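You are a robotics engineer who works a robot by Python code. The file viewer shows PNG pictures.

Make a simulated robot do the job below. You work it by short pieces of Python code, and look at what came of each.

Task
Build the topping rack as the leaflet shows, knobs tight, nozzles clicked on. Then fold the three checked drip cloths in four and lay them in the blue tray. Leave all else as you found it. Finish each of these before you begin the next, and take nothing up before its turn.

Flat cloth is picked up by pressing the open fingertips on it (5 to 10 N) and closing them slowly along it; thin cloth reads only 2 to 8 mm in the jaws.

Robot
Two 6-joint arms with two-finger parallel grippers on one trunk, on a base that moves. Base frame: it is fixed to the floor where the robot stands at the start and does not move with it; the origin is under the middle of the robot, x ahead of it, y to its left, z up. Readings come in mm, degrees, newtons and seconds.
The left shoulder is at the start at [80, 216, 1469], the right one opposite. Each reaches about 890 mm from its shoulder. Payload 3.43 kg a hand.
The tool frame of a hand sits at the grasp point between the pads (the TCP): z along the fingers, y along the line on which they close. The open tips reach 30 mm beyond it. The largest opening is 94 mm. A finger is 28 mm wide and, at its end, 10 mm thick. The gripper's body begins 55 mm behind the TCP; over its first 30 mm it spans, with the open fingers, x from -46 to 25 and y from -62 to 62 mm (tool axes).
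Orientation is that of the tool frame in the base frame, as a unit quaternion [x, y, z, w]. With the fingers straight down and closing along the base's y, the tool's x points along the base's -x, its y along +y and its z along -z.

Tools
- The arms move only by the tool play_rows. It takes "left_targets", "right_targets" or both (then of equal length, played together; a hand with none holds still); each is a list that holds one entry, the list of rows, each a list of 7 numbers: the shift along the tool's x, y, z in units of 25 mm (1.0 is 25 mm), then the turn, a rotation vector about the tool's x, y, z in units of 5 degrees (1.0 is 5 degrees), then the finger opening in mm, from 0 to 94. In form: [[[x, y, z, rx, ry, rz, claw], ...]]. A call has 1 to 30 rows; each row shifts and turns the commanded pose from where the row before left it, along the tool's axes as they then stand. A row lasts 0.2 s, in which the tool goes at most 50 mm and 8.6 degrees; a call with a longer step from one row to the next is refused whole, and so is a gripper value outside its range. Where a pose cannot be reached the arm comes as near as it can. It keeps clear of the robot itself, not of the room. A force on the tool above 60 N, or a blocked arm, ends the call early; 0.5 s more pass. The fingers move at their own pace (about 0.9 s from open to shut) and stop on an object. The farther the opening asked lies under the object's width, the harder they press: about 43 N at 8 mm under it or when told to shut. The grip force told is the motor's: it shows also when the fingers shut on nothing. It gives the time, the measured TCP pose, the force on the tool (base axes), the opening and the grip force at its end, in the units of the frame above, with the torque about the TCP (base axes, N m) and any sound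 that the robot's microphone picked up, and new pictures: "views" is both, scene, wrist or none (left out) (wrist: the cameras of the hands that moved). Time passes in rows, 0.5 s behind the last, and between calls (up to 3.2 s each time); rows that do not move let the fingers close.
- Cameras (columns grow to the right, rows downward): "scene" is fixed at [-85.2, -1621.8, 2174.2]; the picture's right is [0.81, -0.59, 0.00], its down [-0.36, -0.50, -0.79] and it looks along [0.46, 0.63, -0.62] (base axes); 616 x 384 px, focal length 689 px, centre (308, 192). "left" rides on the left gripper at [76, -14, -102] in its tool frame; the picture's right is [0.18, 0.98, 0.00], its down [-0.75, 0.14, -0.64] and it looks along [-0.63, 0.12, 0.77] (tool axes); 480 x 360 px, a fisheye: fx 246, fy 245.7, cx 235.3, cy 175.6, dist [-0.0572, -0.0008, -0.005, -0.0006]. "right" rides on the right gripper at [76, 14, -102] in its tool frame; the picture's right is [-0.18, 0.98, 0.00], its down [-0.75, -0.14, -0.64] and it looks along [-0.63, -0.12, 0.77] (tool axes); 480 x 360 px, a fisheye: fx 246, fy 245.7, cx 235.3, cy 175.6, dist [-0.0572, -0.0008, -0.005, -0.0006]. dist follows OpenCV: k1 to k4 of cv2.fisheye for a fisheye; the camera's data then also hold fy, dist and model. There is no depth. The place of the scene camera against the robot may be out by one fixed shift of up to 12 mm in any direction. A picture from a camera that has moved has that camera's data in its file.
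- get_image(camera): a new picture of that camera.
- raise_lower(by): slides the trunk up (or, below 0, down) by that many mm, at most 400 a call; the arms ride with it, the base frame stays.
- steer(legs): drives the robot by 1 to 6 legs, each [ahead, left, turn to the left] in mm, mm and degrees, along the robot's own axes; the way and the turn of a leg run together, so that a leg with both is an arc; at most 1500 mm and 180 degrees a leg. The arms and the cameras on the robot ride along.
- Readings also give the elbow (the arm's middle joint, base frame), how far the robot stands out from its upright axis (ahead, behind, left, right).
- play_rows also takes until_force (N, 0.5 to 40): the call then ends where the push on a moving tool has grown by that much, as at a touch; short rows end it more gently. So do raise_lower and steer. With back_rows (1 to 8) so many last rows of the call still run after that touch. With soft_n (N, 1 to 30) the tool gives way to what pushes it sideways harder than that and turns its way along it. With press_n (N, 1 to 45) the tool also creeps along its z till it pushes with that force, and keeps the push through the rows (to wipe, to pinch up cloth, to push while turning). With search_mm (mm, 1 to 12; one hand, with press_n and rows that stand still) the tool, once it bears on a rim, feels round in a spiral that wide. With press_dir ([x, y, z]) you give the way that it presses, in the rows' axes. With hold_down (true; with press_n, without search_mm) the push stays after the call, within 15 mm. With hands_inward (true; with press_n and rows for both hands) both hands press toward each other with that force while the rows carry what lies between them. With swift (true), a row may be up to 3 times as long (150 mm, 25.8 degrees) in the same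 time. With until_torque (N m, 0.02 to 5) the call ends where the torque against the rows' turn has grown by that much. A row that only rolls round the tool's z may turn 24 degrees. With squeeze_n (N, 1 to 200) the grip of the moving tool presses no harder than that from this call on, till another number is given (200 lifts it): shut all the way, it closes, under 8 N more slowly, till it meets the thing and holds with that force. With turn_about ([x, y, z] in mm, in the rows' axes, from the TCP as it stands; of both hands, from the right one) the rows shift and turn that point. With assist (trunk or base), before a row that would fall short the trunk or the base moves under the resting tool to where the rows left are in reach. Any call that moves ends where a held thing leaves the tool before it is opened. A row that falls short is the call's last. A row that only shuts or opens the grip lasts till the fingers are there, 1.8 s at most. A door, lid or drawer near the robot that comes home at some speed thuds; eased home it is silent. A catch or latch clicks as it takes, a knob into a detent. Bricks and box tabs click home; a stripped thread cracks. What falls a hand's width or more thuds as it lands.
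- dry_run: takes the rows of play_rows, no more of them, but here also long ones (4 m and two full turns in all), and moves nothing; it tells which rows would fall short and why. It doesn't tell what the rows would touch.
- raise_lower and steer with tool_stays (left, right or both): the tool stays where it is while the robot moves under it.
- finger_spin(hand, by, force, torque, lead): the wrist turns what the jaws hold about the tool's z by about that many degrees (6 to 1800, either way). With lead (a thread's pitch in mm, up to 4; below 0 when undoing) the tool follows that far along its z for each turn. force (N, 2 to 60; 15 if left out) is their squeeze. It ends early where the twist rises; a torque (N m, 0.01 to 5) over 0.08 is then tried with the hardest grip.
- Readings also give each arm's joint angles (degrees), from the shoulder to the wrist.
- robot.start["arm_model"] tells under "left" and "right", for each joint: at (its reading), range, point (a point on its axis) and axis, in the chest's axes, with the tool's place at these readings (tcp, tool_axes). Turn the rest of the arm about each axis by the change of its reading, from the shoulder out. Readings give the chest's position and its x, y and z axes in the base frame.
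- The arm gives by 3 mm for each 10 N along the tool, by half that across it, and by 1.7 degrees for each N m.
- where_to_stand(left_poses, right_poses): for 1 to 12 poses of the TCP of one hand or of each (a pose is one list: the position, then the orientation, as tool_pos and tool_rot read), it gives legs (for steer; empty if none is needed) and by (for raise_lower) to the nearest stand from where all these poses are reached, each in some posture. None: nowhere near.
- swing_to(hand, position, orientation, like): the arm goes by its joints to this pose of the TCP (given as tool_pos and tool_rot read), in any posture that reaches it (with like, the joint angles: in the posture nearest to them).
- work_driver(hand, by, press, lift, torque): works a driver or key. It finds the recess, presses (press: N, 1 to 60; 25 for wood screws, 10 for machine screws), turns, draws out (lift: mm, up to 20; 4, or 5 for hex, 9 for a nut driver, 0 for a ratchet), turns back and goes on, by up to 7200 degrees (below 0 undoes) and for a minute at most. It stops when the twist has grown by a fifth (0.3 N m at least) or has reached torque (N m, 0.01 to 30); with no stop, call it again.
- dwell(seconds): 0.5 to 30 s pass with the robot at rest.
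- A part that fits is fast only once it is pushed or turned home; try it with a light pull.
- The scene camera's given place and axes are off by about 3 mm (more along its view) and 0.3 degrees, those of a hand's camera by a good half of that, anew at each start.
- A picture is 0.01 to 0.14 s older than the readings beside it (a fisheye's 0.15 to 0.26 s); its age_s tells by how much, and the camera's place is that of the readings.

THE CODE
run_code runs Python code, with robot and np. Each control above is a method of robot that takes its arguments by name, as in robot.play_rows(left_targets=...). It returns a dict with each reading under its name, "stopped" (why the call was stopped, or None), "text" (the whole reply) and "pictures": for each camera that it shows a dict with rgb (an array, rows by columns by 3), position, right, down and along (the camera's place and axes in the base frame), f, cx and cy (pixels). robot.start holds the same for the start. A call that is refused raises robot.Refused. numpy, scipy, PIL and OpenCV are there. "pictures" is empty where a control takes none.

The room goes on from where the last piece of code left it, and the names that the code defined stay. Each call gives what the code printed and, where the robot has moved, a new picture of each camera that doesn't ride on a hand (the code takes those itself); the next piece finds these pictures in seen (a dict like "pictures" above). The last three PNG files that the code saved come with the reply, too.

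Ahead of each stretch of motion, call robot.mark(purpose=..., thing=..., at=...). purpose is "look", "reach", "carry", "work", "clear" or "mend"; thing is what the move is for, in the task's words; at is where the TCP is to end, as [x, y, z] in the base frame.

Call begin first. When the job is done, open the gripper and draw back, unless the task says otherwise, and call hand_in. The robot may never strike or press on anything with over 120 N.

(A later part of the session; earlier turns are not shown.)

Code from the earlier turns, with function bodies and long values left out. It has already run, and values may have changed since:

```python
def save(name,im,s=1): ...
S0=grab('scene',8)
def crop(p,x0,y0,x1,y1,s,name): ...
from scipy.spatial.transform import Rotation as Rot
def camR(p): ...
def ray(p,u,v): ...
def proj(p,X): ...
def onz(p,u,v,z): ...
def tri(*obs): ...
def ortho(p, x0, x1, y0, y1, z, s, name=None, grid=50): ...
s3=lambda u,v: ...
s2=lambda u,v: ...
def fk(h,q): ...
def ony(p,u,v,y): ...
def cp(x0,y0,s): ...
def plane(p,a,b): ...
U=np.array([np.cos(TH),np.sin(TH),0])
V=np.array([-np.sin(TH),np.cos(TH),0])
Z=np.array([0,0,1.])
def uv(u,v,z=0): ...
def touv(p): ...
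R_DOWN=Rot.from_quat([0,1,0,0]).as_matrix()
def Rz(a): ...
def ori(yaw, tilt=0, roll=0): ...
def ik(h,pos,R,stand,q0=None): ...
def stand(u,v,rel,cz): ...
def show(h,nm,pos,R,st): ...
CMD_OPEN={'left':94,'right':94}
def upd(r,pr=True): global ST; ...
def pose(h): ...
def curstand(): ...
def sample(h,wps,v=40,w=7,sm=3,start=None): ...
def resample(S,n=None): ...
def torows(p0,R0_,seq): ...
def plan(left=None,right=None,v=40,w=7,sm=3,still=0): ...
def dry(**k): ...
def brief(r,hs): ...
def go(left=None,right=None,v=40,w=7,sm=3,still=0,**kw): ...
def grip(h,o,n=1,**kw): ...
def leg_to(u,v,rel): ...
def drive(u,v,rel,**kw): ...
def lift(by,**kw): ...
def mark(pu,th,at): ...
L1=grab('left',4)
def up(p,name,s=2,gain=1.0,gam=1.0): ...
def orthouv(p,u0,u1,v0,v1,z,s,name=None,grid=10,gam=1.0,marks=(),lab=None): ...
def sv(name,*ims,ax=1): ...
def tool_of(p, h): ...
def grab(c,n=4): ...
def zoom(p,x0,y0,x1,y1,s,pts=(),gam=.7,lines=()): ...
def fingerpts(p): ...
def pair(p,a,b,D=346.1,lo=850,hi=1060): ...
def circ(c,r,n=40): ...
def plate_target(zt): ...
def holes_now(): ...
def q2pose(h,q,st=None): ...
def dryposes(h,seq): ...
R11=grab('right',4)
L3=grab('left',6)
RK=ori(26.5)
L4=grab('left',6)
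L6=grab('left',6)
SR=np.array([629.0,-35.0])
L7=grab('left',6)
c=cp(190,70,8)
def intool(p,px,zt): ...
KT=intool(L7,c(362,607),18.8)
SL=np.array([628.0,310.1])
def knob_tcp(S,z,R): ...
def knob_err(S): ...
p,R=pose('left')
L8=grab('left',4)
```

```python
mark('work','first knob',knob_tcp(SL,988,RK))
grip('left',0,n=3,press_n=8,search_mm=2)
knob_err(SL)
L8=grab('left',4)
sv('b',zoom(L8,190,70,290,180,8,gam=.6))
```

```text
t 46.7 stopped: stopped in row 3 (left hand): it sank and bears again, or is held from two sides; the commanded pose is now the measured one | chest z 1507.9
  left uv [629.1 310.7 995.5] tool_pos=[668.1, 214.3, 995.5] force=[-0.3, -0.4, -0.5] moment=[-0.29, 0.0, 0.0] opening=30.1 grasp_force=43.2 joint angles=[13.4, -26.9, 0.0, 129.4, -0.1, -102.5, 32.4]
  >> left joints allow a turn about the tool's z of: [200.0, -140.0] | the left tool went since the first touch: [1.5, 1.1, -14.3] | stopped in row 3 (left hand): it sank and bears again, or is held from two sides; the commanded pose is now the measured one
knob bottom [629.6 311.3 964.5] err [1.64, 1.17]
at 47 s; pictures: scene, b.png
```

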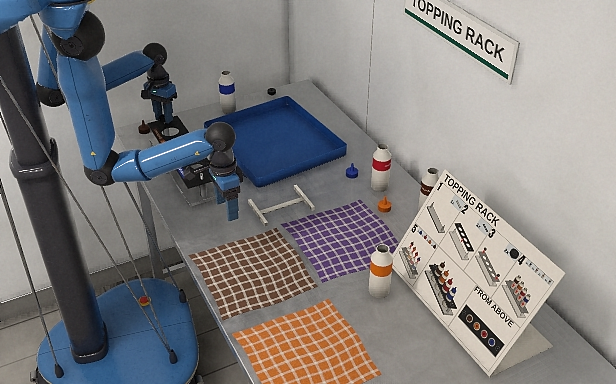

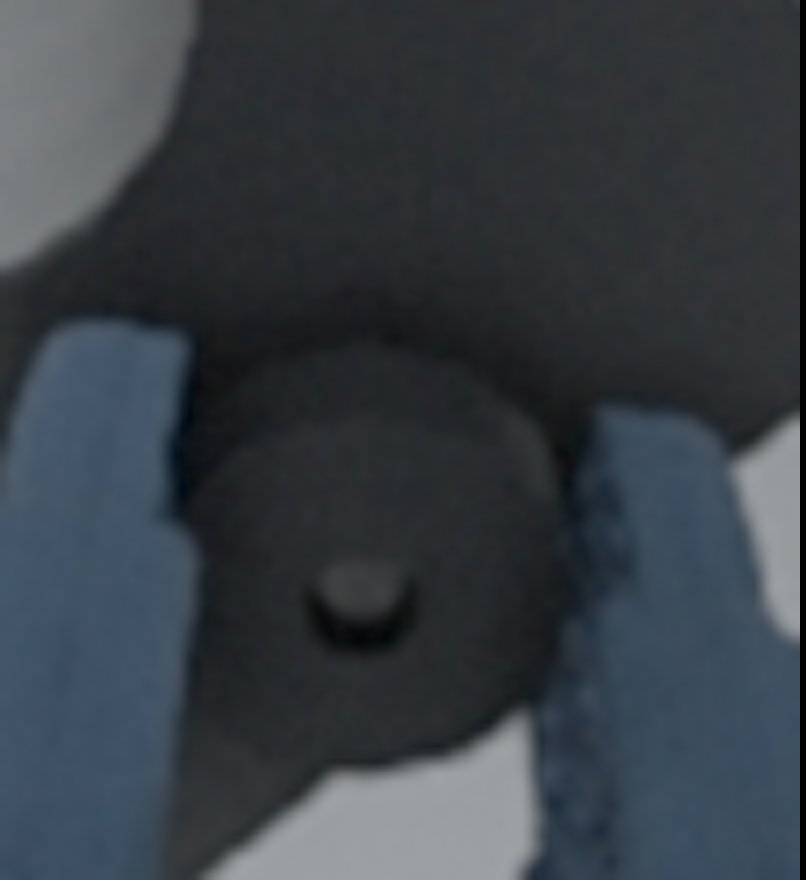

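```python
r=robot.finger_spin(hand='left',by=720,force=20,torque=0.8,lead=1.25); upd(r,False); brief(r,['left']); CMD_OPEN['left']=r['left_opening']
L9=grab('left',4)
sv('a',zoom(L9,0,0,480,260,3,gam=.5))
sv('b',zoom(L9,190,70,290,180,8,gam=.5))
```

```text
t 74.1 stopped: None | chest z 1508.0
  left uv [629.2 310.7 992.1] tool_pos=[668.2, 214.3, 992.1] force=[-1.4, -0.8, 0.9] moment=[0.06, -0.46, -0.16] opening=47.3 grasp_force=0.1 joint angles=[13.4, -27.3, 0.0, 129.0, 0.0, -101.3, -148.0]
  >> fingers rolled: 720.0 | strokes: 5
at 74 s; pictures: scene, a.png, b.png
```

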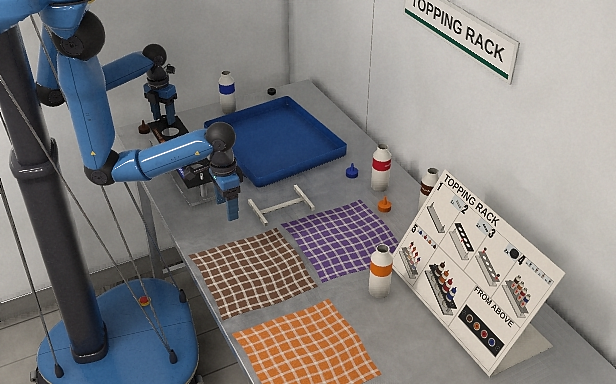

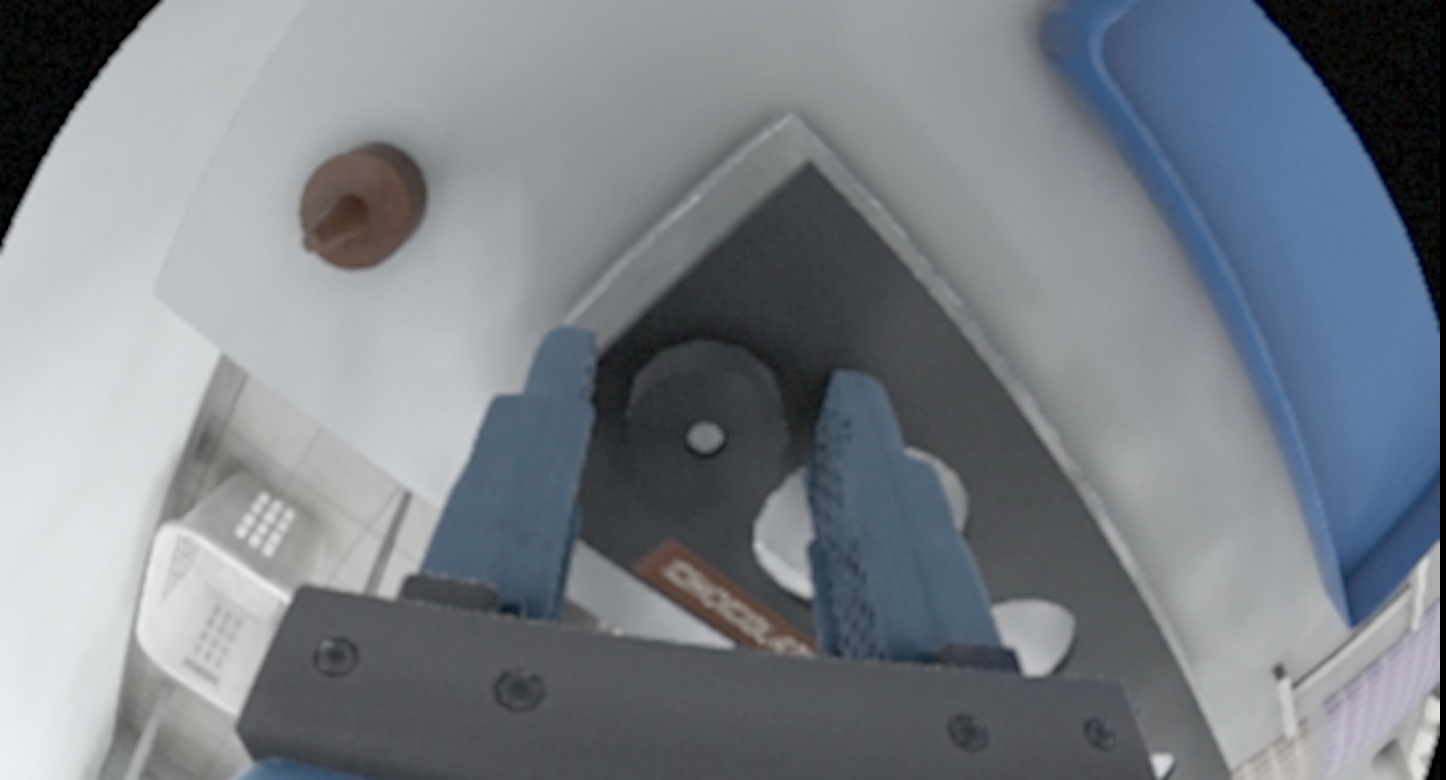

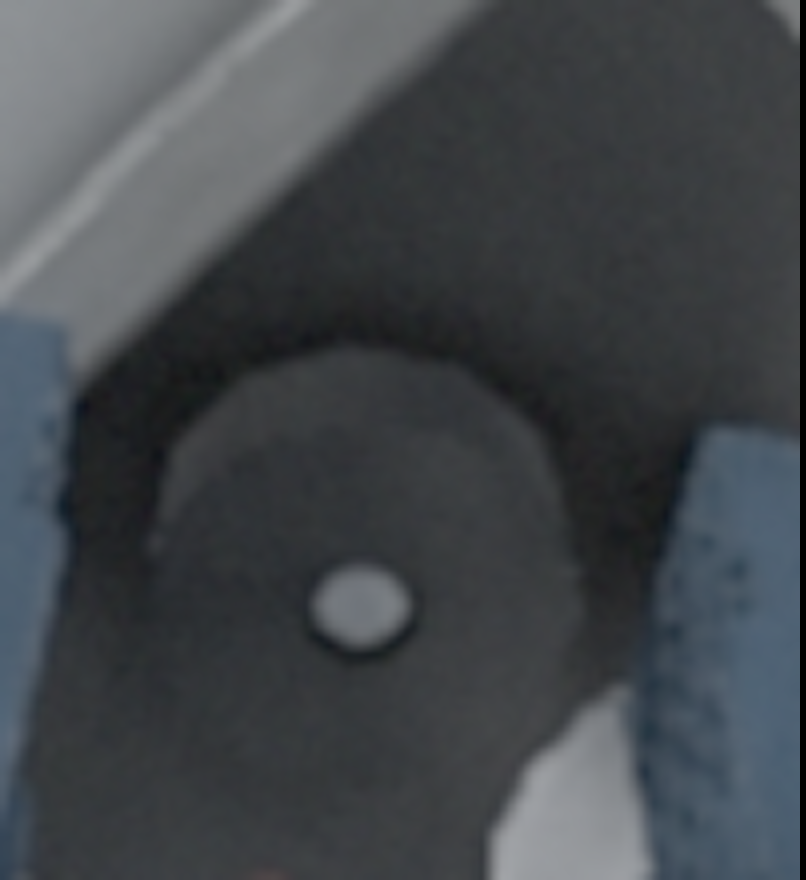

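```python
r=robot.finger_spin(hand='left',by=1440,force=20,torque=0.8,lead=1.25); upd(r,False); brief(r,['left']); CMD_OPEN['left']=r['left_opening']
L10=grab('left',4)
sv('a',zoom(L10,0,0,480,260,3,gam=.5))
sv('b',zoom(L10,190,70,290,180,8,gam=.5))
```

```text
t 104.2 stopped: the twist at the wrist rose to the torque asked for | chest z 1508.0
  left uv [629.8 310.8 989.4] tool_pos=[668.8, 214.3, 989.4] force=[-0.6, 0.9, 1.4] moment=[-0.18, -0.24, -0.08] opening=47.0 grasp_force=0.1 joint angles=[13.4, -27.3, 0.0, 128.5, 0.0, -100.8, 3.9]
  >> fingers rolled: 388.0 | strokes: 5 | stopped: the twist at the wrist rose to the torque asked for
at 104 s; pictures: scene, a.png, b.png
```

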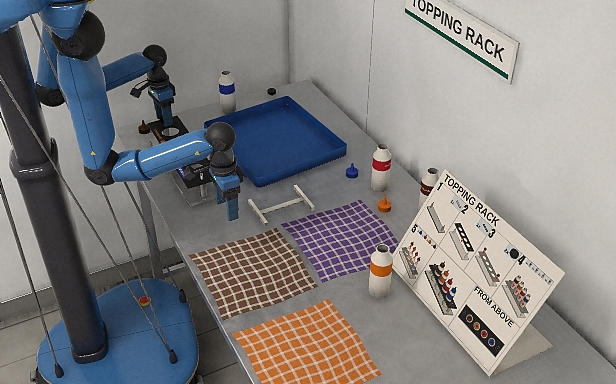

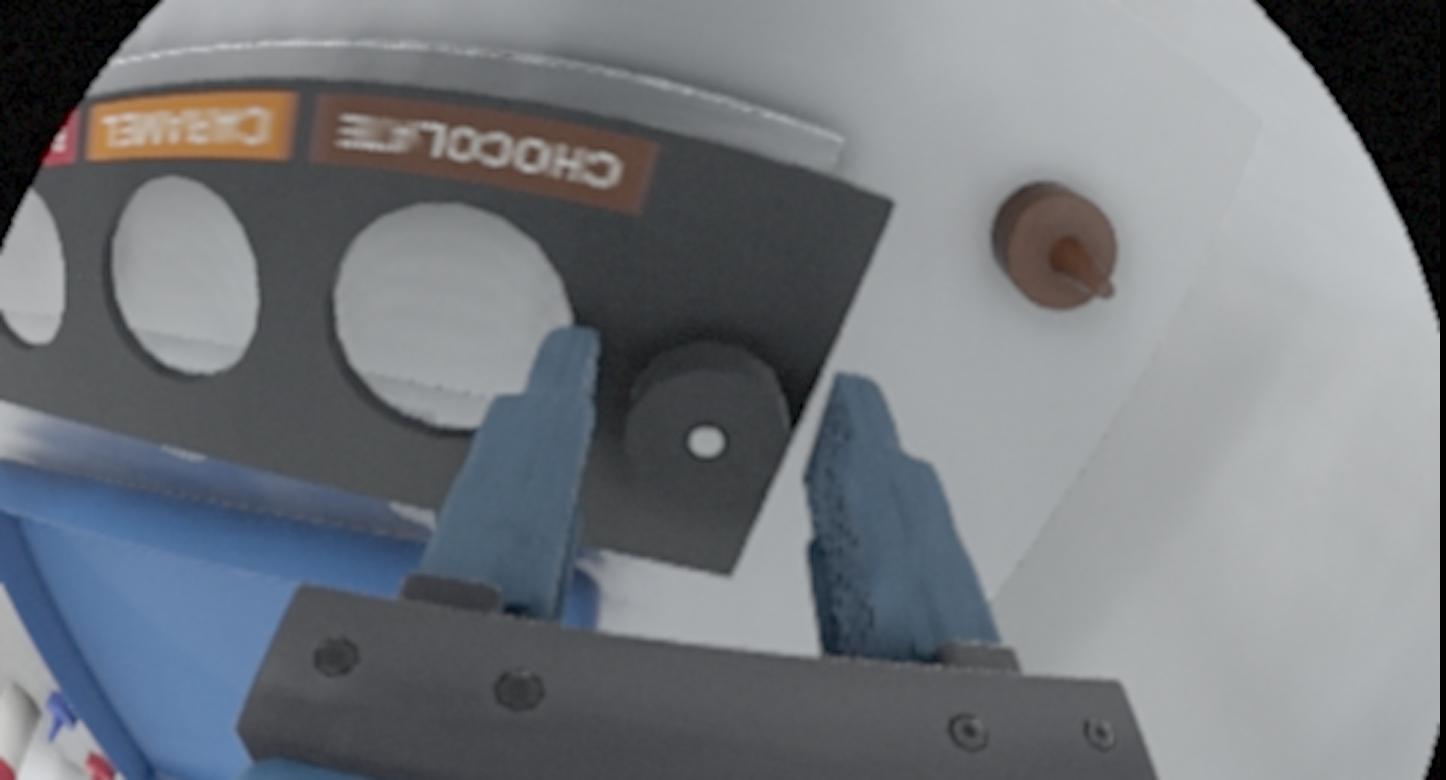

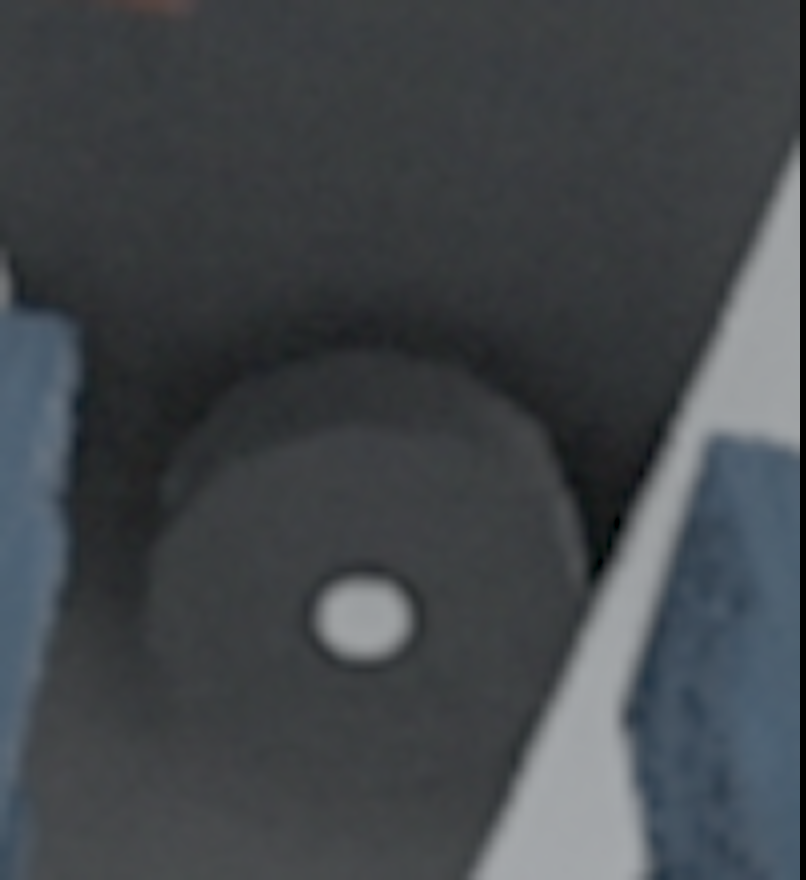

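```python
print('table corner',touv(onz(L9,*s3(155,292),884.5)),touv(onz(L7,*s3(1212,293),884.5)),touv(onz(L10,*s3(1262,120),884.5)))
K2=np.array([1072.8,430.2])
for st in (stand(338,165,-45,1508),stand(335,165,-45,1508),stand(335,170,-42,1508)):
    show('left','K2',uv(*K2,915.8),ori(8),st); show('left','R',uv(*SR,1020),ori(-70),st); show('left','R',uv(*SR,988),ori(-70),st)
    show('left','blue pick',uv(888,401,995),ori(12,30),st); show('left','blue place',uv(629,26,1085),ori(-80,25),st)
sv('a',orthouv(R11,440,560,-600,-100,884.5,3,lab=20))
```

```text
table corner [496.6 470.5 884.5] [493.7 466.9 884.5] [492.8 466.9 884.5]
K2             left [ 62.8  40.3  31.4  -0.  -71.7  -1.3] err 0.0 elbow uv [ 796.8  341.4 1255.6]
R              left [ -29.5   -6.2  117.5   -0.  -111.3   13. ] err 0.0 elbow uv [ 546.3  263.1 1143.9]
R              left [ -29.5   -7.2  112.6   -0.  -105.5   13. ] err 0.0 elbow uv [ 544.5  269.5 1144. ]
blue pick      left [ 68.  -14.1 115.2   1.3 -71.1  -2.6] err 0.0 elbow uv [ 498.6  240.4 1147.7]
blue place     left [-25.3 -28.8 143.3   0.5 -89.5  -1.1] err 0.0 elbow uv [ 499.1  394.8 1172.7]
K2             left [ 62.7  41.6  28.9  -0.  -70.5  -1.2] err 0.0 elbow uv [ 799.4  342.8 1261.8]
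R              left [ -29.    -6.   117.3   -0.  -111.3   12.5] err 0.0 elbow uv [ 543.5  262.3 1143.9]
R              left [ -29.    -7.1  112.5   -0.  -105.5   12.5] err 0.0 elbow uv [ 541.7  268.7 1144. ]
blue pick      left [ 67.8 -13.7 114.8   1.2 -71.2  -2.3] err 0.0 elbow uv [ 498.1  241.7 1147.3]
blue place     left [-24.3 -28.6 143.2   0.9 -89.6  -2. ] err 0.0 elbow uv [ 494.2  392.8 1172.2]
K2             left [ 58.   41.9  28.4  -0.  -70.2   0.5] err 0.0 elbow uv [ 797.5  351.2 1263. ]
R              left [ -31.8   -3.4  114.7   -0.  -111.3   12.3] err 0.0 elbow uv [ 542.8  262.2 1144.3]
R              left [ -31.8   -4.5  109.9   -0.  -105.5   12.3] err 0.0 elbow uv [ 541.   268.5 1144. ]
blue pick      left [ 61.2 -13.8 114.9  -0.7 -71.2   1.3] err 0.0 elbow uv [ 491.   260.2 1147.4]
blue place     left [-27.5 -25.3 141.3   0.8 -91.   -1.8] err 0.0 elbow uv [ 496.   390.8 1164.8]
at 104 s; pictures: a.png
```

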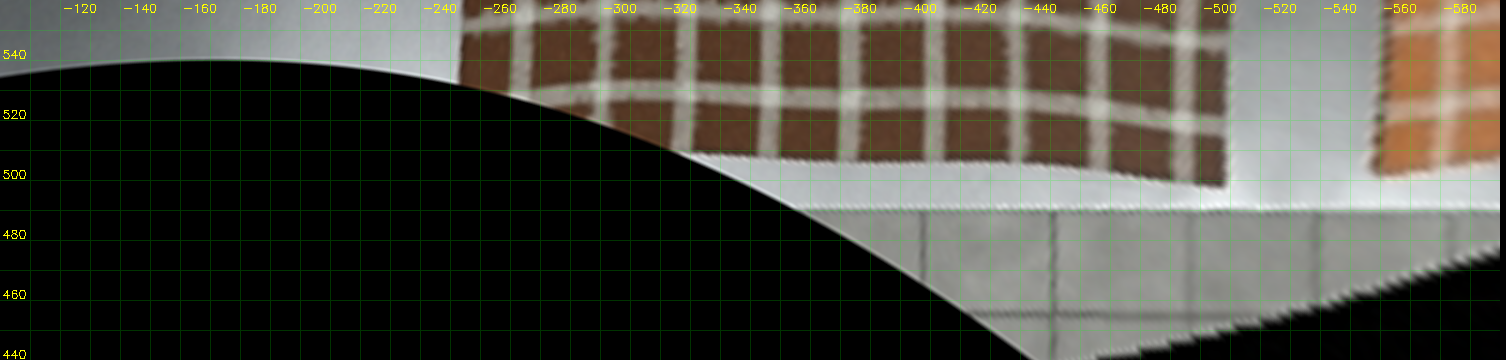

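```python
p,R=pose('left')
mark('clear','first knob',p+Z*38)
go(left=[(p+Z*38,None,52,20)])
mark('reach','second knob',uv(*K2,916))
drive(337,168,-43)
kw=dict(left=[(uv(900,240,1030),ori(-12),52),(uv(1030,385,1000),ori(5),50),(uv(*K2,960),ori(8),48,25)])
Q=dry(**kw)
for p,R,o in Q['left']:
    q,e,el=ik('left',p,R,curstand()); print(touv(p),q[[0,1,3,4,5,6]],round(e,1),touv(el))
```

```text
t 105.4 stopped: None | chest z 1508.0
  left uv [ 629.1  311.1 1027.5] tool_pos=[668.2, 214.7, 1027.5] force=[0.7, 0.9, -0.9] moment=[-0.22, -0.25, -0.1] opening=51.0 grasp_force=0.1 joint angles=[13.5, -26.4, 0.0, 134.9, 0.0, -108.0, 3.8]
  >> left joints allow a turn about the tool's z of: [170.0, -160.0]
t 107.4 stopped: None | chest z 1508.0
  left uv [ 708.7  177.4 1027.5] tool_pos=[727.1, 70.7, 1027.5] force=[1.3, 1.8, 0.5] moment=[-0.38, 0.03, -0.12] opening=51.0 grasp_force=0.1 joint angles=[13.4, -26.4, 0.0, 134.9, 0.0, -108.0, 3.8]
  right uv [ 395.5 -300.3 1031.1] tool_pos=[346.8, -355.5, 1031.1] force=[-0.4, 0.3, -0.1] moment=[-0.04, 0.0, 0.01] opening=69.4 grasp_force=0.1 joint angles=[17.1, -7.6, 0.0, 121.0, -0.2, -113.3, -28.3]
base uv [342.6 169. ] rel -43.5
rows 15
every row is in reach
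[ 719.5  180.9 1027.6] [  16.1  -25.   134.    -0.1 -108.6    2.6] 0.0 [ 440.7  325.3 1164.1]
[ 746.4  189.8 1028. ] [  21.5  -21.2  131.6   -0.  -110.     0.4] 0.0 [ 457.1  306.5 1157. ]
[ 784.2  202.1 1028.5] [  27.5  -15.7  127.6    0.  -111.6   -1.1] 0.0 [ 486.7  287.5 1149.3]
[ 822.   214.5 1029. ] [  32.   -10.1  122.9    0.  -112.6   -1.2] 0.0 [ 520.3  275.6 1144.9]
[ 859.8  226.8 1029.5] [  35.6   -4.5  117.5   -0.  -113.    -0.3] 0.0 [ 555.6  269.  1144. ]
[ 894.6  243.6 1028.3] [  39.1    0.6  111.8   -0.  -112.4    0.3] 0.0 [ 587.7  267.1 1146.2]
[ 924.4  267.5 1024.3] [  43.1    4.9  106.1   -0.  -110.9    0.1] 0.0 [ 614.6  269.7 1150.3]
[ 950.8  296.6 1018.3] [  47.2    8.8  100.    -0.  -108.8   -0.6] 0.0 [ 638.9  276.2 1155.8]
[ 977.   325.9 1012.2] [  50.9   13.1   93.1   -0.  -106.3   -0.8] 0.0 [ 664.3  285.4 1163.7]
[1003.2  355.1 1006.2] [  54.    17.9   85.3   -0.  -103.2   -0.5] 0.0 [ 690.9  297.  1174.7]
[1026.2  380.5  998.1] [ 56.5  22.4  77.1  -0.  -99.5  -0.2] 0.0 [ 714.9  308.9 1187.3]
[1044.   399.8  986.8] [ 58.1  26.4  68.8  -0.  -95.2  -0.1] 0.0 [ 734.7  319.2 1199.9]
[1058.4  415.   973.4] [ 59.3  30.1  60.3  -0.  -90.4  -0.3] 0.0 [ 752.6  328.4 1213.2]
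[1068.7  425.9  963.8] [ 60.1  33.3  53.1  -0.  -86.4  -0.4] 0.0 [ 767.1  335.9 1225.6]
[1072.8  430.2  960. ] [ 60.4  34.7  49.9  -0.  -84.6  -0.4] 0.0 [ 773.6  339.2 1231.5]
at 107 s; pictures: scene
```

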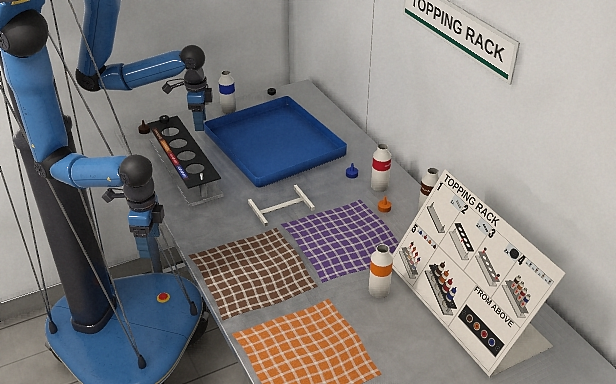

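```python
go(**kw)
L11=grab('left',6)
sv('b',*[orthouv(p,1040,1105,398,463,899,8,lab=10,gam=.6,marks=[(*K2,15)]) for p in (L3,L11,L1)])
sv('a',zoom(L11,0,0,480,260,3,gam=.6))
```

```text
t 110.8 stopped: None | chest z 1508.0
  left uv [1073.4  430.4  959.7] tool_pos=[1125.2, 267.0, 959.7] force=[-0.1, 0.1, 0.9] moment=[-0.13, -0.17, -0.14] opening=48.0 grasp_force=0.0 joint angles=[60.3, 34.9, 0.0, 49.6, 0.1, -84.6, -0.5]
  >> left joints allow a turn about the tool's z of: [170.0, -170.0]
at 111 s; pictures: scene, b.png, a.png
```

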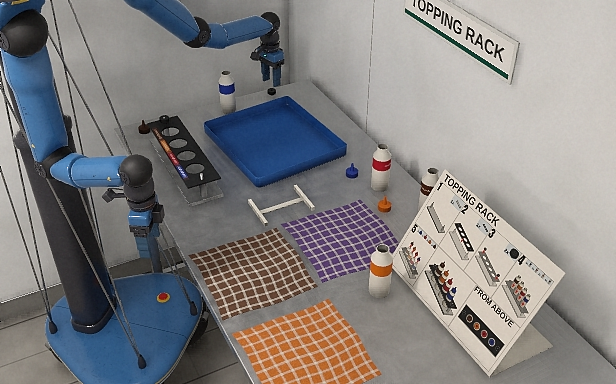

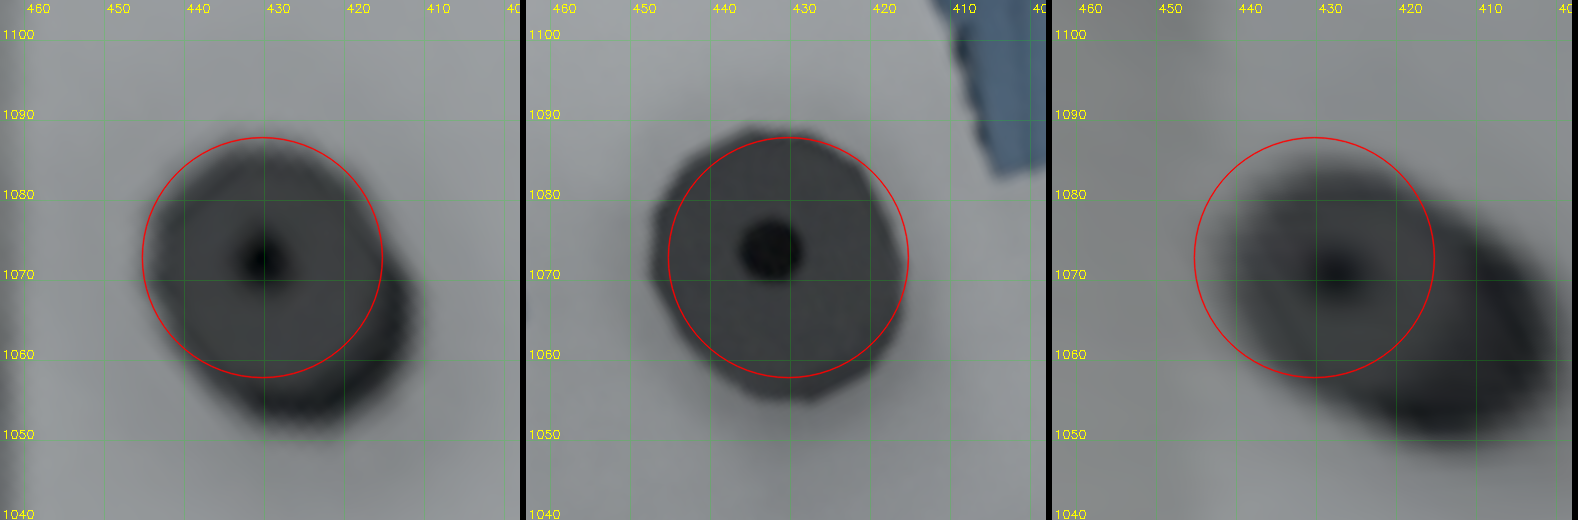

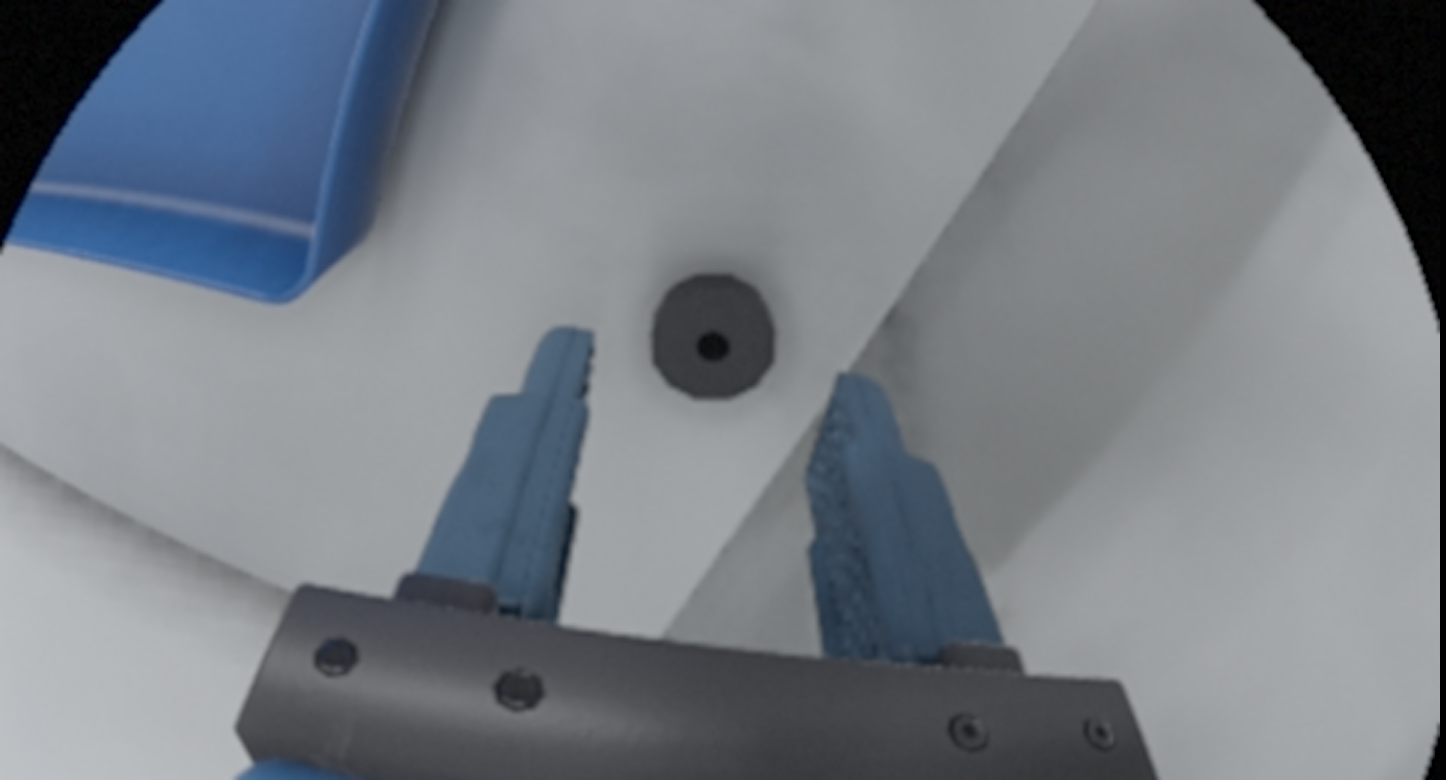

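```python
K2=np.array([1073.9,432.4])
go(left=[(uv(*K2,935),ori(8),44,15),(uv(*K2,916),ori(8),44,8)],sm=2)
grip('left',0)
L12=grab('left',6)
sv('b',zoom(L12,190,70,290,180,8,gam=.5))
RK2=ori(-75)
hv=uv(*SR,1020)-RK2[:,0]*20
p,R=pose('left')
kw=dict(left=[(p+Z*60,None,0,25),(uv(1020,330,1010),ori(-5),0),(uv(800,90,1025),ori(-45),0),(hv,RK2,0)])
Q=dry(**kw)
```

```text
t 112.3 stopped: None | chest z 1508.0
  left uv [1074.2  431.9  916.1] tool_pos=[1126.2, 268.4, 916.1] force=[-0.3, -0.4, 1.8] moment=[-0.12, -0.14, -0.08] opening=44.0 grasp_force=0.2 joint angles=[60.4, 39.7, 0.0, 32.7, 0.1, -72.5, -0.7]
  >> left joints allow a turn about the tool's z of: [170.0, -170.0]
t 113.2 stopped: None | chest z 1508.0
  left uv [1073.9  431.5  916.1] tool_pos=[1125.9, 268.0, 916.1] force=[-0.4, 2.1, 0.4] moment=[-0.5, -0.17, -0.13] opening=30.6 grasp_force=42.9 joint angles=[60.3, 39.3, 0.0, 33.5, -0.2, -72.6, -0.5]
  >> left joints allow a turn about the tool's z of: [170.0, -170.0]
rows 21
every row is in reach
at 113 s; pictures: scene, b.png
```

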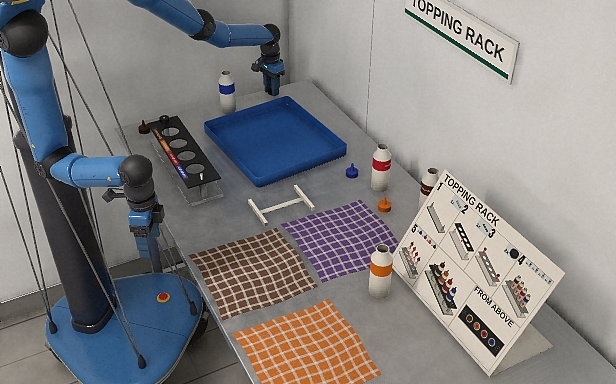

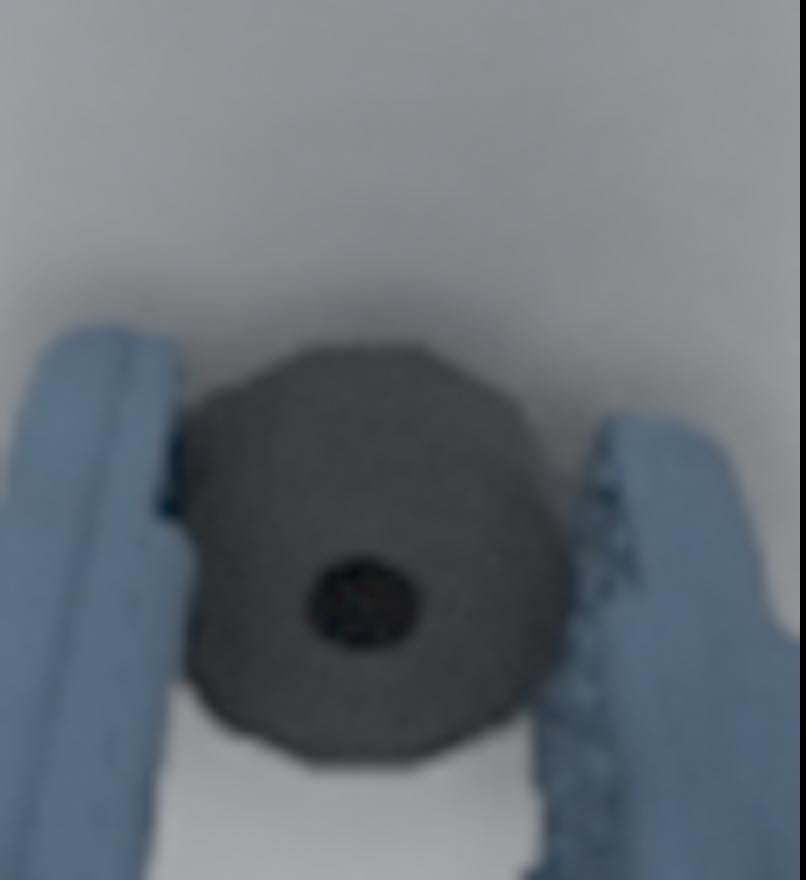

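```python
mark('carry','second knob',uv(*SR,996))
go(**kw)
L13=grab('left',6)
sv('b',zoom(L13,190,60,290,180,8,gam=.6,lines=[circ(uv(*SR,z),4) for z in (957,976)]))
sv('a',orthouv(L13,570,700,-80,140,957,6,gam=.5,marks=[(*SR,4),(629,25.5,28),(629,100.5,28)]))
```

```text
t 117.8 stopped: None | chest z 1508.0
  left uv [ 637.   -53.6 1021.8] tool_pos=[622.1, -147.2, 1021.8] force=[0.7, 1.2, 0.2] moment=[-0.24, 0.05, -0.01] opening=30.6 grasp_force=43.0 joint angles=[-31.1, -1.7, 0.0, 113.2, 0.0, -111.2, 8.2]
  >> left joints allow a turn about the tool's z of: [180.0, -160.0]
at 118 s; pictures: scene, b.png, a.png
```

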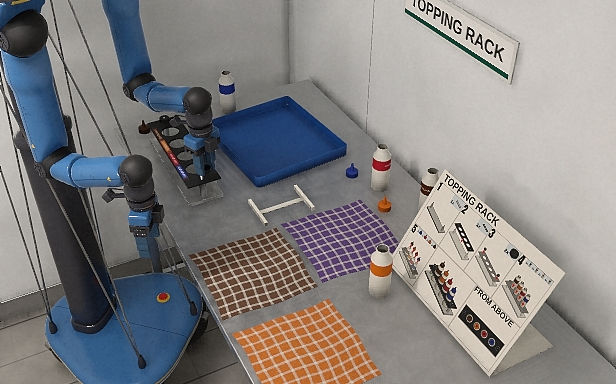

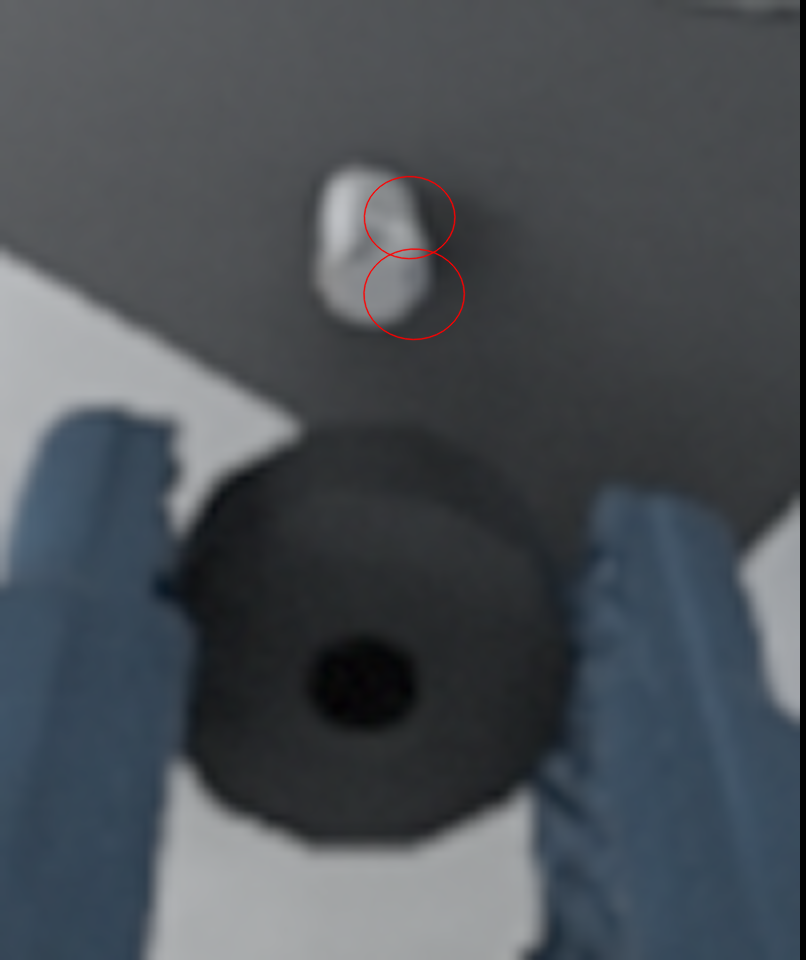

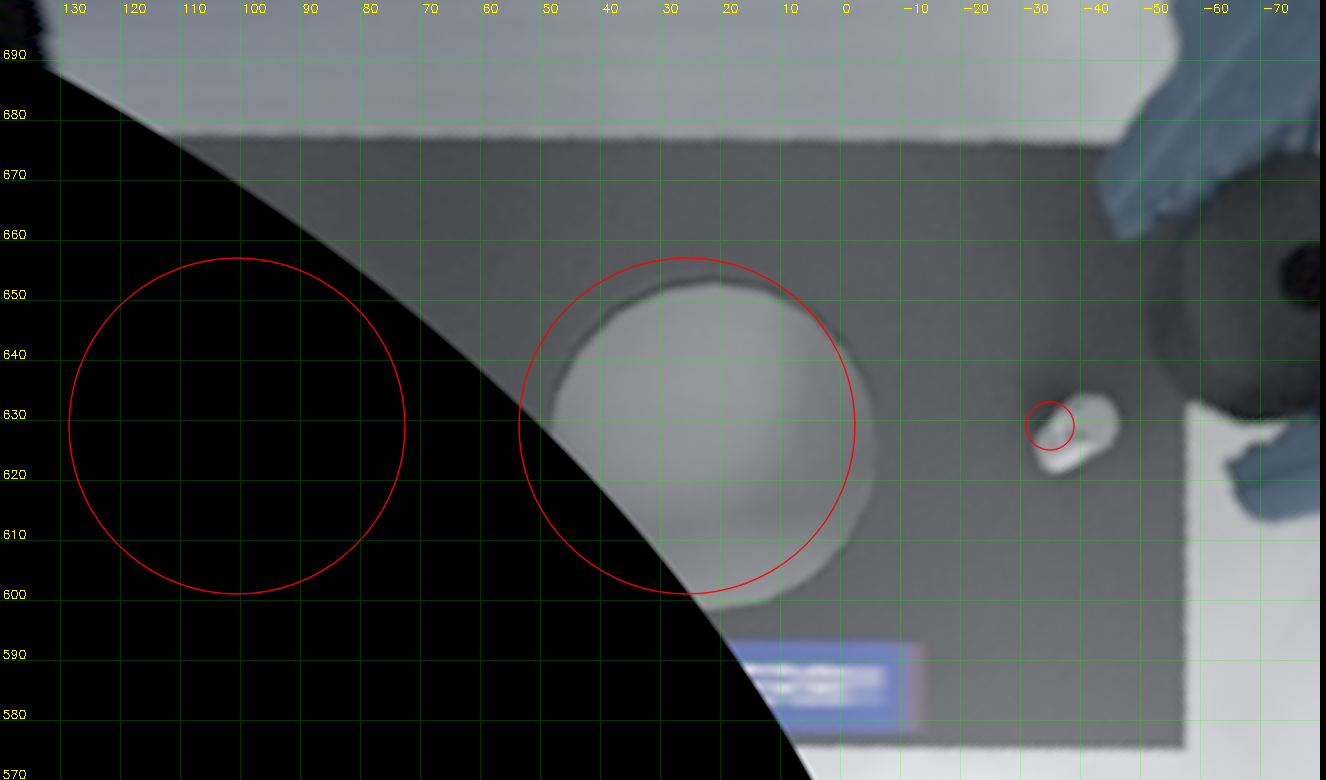

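```python
c=cp(190,60,8)
SR=touv(onz(L13,*c(372,279),976))[:2]; print(SR)
KT=np.array([0.15,0,0])
go(left=[(knob_tcp(SR,1012,RK2),RK2,0,8)],still=1)
knob_err(SR)
```

```text
[625.5 -35.8]
t 119.0 stopped: None | chest z 1508.0
  left uv [ 626.9  -35.5 1012.1] tool_pos=[614.8, -127.8, 1012.1] force=[0.4, 2.2, -0.3] moment=[-0.45, -0.15, -0.13] opening=30.6 grasp_force=43.3 joint angles=[-31.7, -5.0, 0.0, 114.9, 0.4, -109.9, 8.5]
  >> left joints allow a turn about the tool's z of: [180.0, -160.0]
knob bottom [626.7 -35.4 981.1] err [1.14, 0.37]
at 119 s; pictures: scene
```

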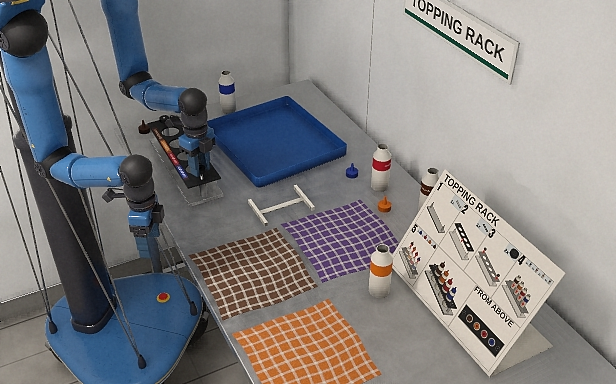

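```python
p,R=pose('left')
go(left=[(p-U*1.1-V*0.4-Z*2.5,None,0,2)],sm=1)
knob_err(SR)
mark('work','second knob',knob_tcp(SR,989,RK2))
grip('left',0,n=3,press_n=8,search_mm=2)
knob_err(SR)
L14=grab('left',4)
sv('b',zoom(L14,190,70,290,180,8,gam=.6))
```

```text
t 119.7 stopped: None | chest z 1508.0
  left uv [ 625.7  -36.3 1009.7] tool_pos=[613.5, -128.4, 1009.7] force=[-0.3, 3.0, 0.9] moment=[-0.62, -0.21, -0.08] opening=30.6 grasp_force=43.3 joint angles=[-32.0, -5.0, 0.0, 114.4, 0.4, -109.5, 8.8]
  >> left joints allow a turn about the tool's z of: [180.0, -160.0]
knob bottom [625.5 -36.2 978.7] err [-0.0, -0.45]
t 125.9 stopped: stopped in row 3 (left hand): it sank and bears again, or is held from two sides; the commanded pose is now the measured one | chest z 1507.9
  left uv [628.7 -36.  995.4] tool_pos=[616.5, -128.5, 995.4] force=[0.7, -1.3, 1.5] moment=[0.05, -0.14, 0.12] opening=30.5 grasp_force=42.5 joint angles=[-31.7, -4.9, 0.0, 111.8, -0.1, -107.7, 8.4]
  >> left joints allow a turn about the tool's z of: [180.0, -160.0] | the left tool went since the first touch: [3.4, -0.2, -14.3] | stopped in row 3 (left hand): it sank and bears again, or is held from two sides; the commanded pose is now the measured one
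knob bottom [628.6 -35.4 964.4] err [3.11, 0.39]
at 126 s; pictures: scene, b.png
```

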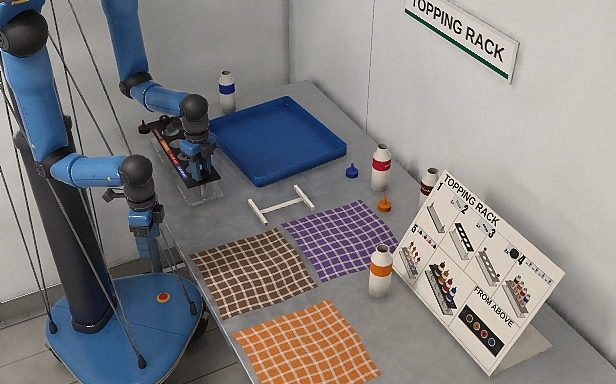

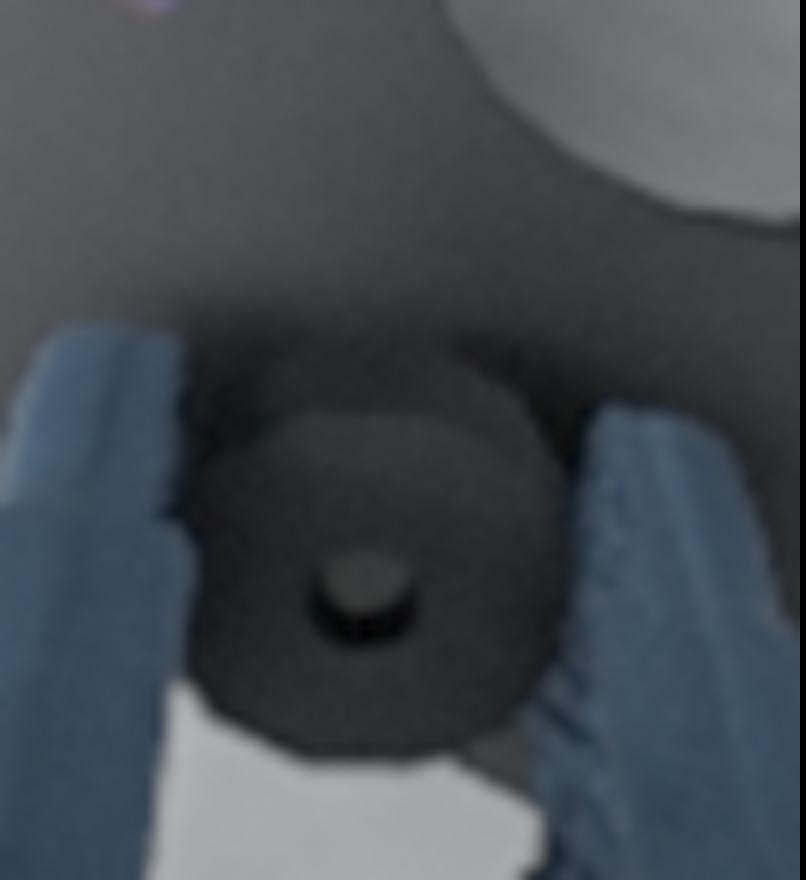

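```python
r=robot.finger_spin(hand='left',by=1440,force=20,torque=0.8,lead=1.25); upd(r,False); brief(r,['left']); CMD_OPEN['left']=r['left_opening']
L15=grab('left',4)
sv('b',zoom(L15,190,70,290,180,8,gam=.5))
sv('a',*[orthouv(p,560,700,-80,140,957,4,gam=.5,marks=[(629,-35,4),(629,25.5,28),(629,100.5,28)]) for p in (L13,L14,L15)],ax=0)
```

```text
t 184.7 stopped: it turns too hard, or the strokes slip, at about 0.68 N m | chest z 1508.0
  left uv [628.9 -35.6 989.6] tool_pos=[616.7, -128.2, 989.6] force=[0.0, -1.6, -0.2] moment=[0.03, -0.18, -0.05] opening=48.1 grasp_force=0.2 joint angles=[-31.5, -5.5, 0.0, 111.3, 0.1, -106.1, 48.1]
  >> fingers rolled: 1087.0 | strokes: 10 | stopped: it turns too hard, or the strokes slip, at about 0.68 N m
at 185 s; pictures: scene, b.png, a.png
```

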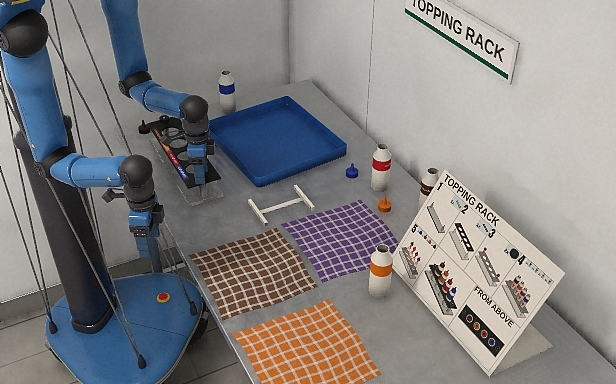

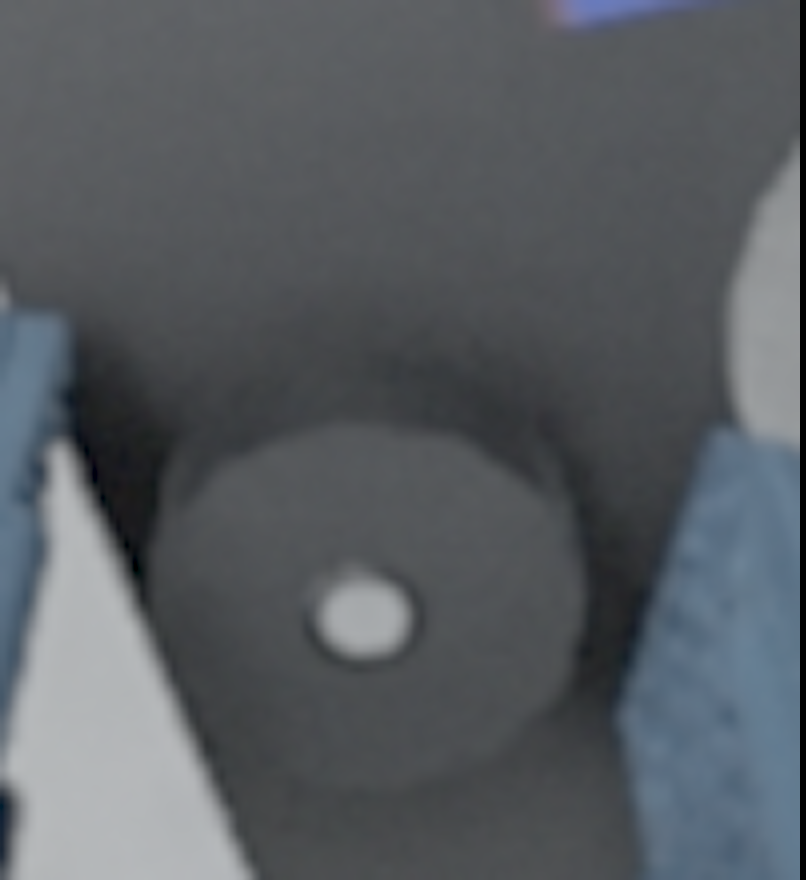

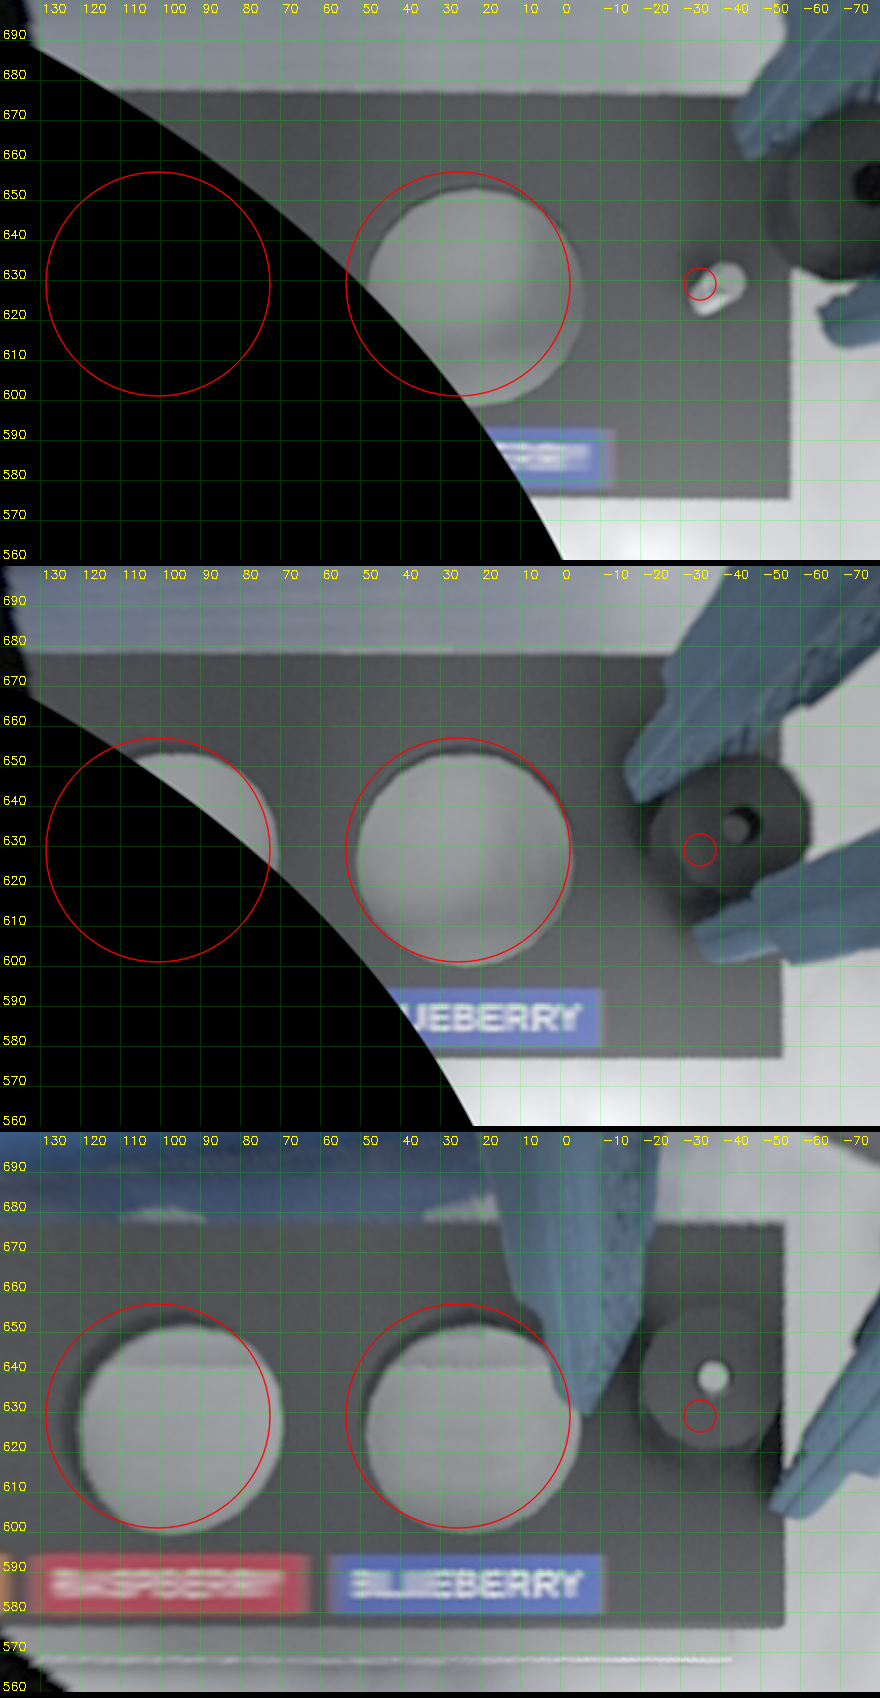

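```python
BB=np.array([888.5,401.3]); ZT=884
def prof(c,z0,pr=((0,24),(80,24),(110,24),(132,15),(146,15))): return [circ(uv(c[0],c[1],z0+h),r) for h,r in pr]
sv('a',zoom(L4,260,0,480,230,5,lines=prof(BB,ZT)))
sv('b',zoom(L3,250,30,370,130,7,lines=prof(BB,ZT)),zoom(S0,205,60,250,125,11,lines=prof(BB+[0,0],ZT)))
sv('c',zoom(S0,355,135,450,305,7,lines=prof((1127,-234),ZT)+prof((889,-606),ZT)+prof((1184,-402),ZT)))
```

```text
at 185 s; pictures: a.png, b.png, c.png
```

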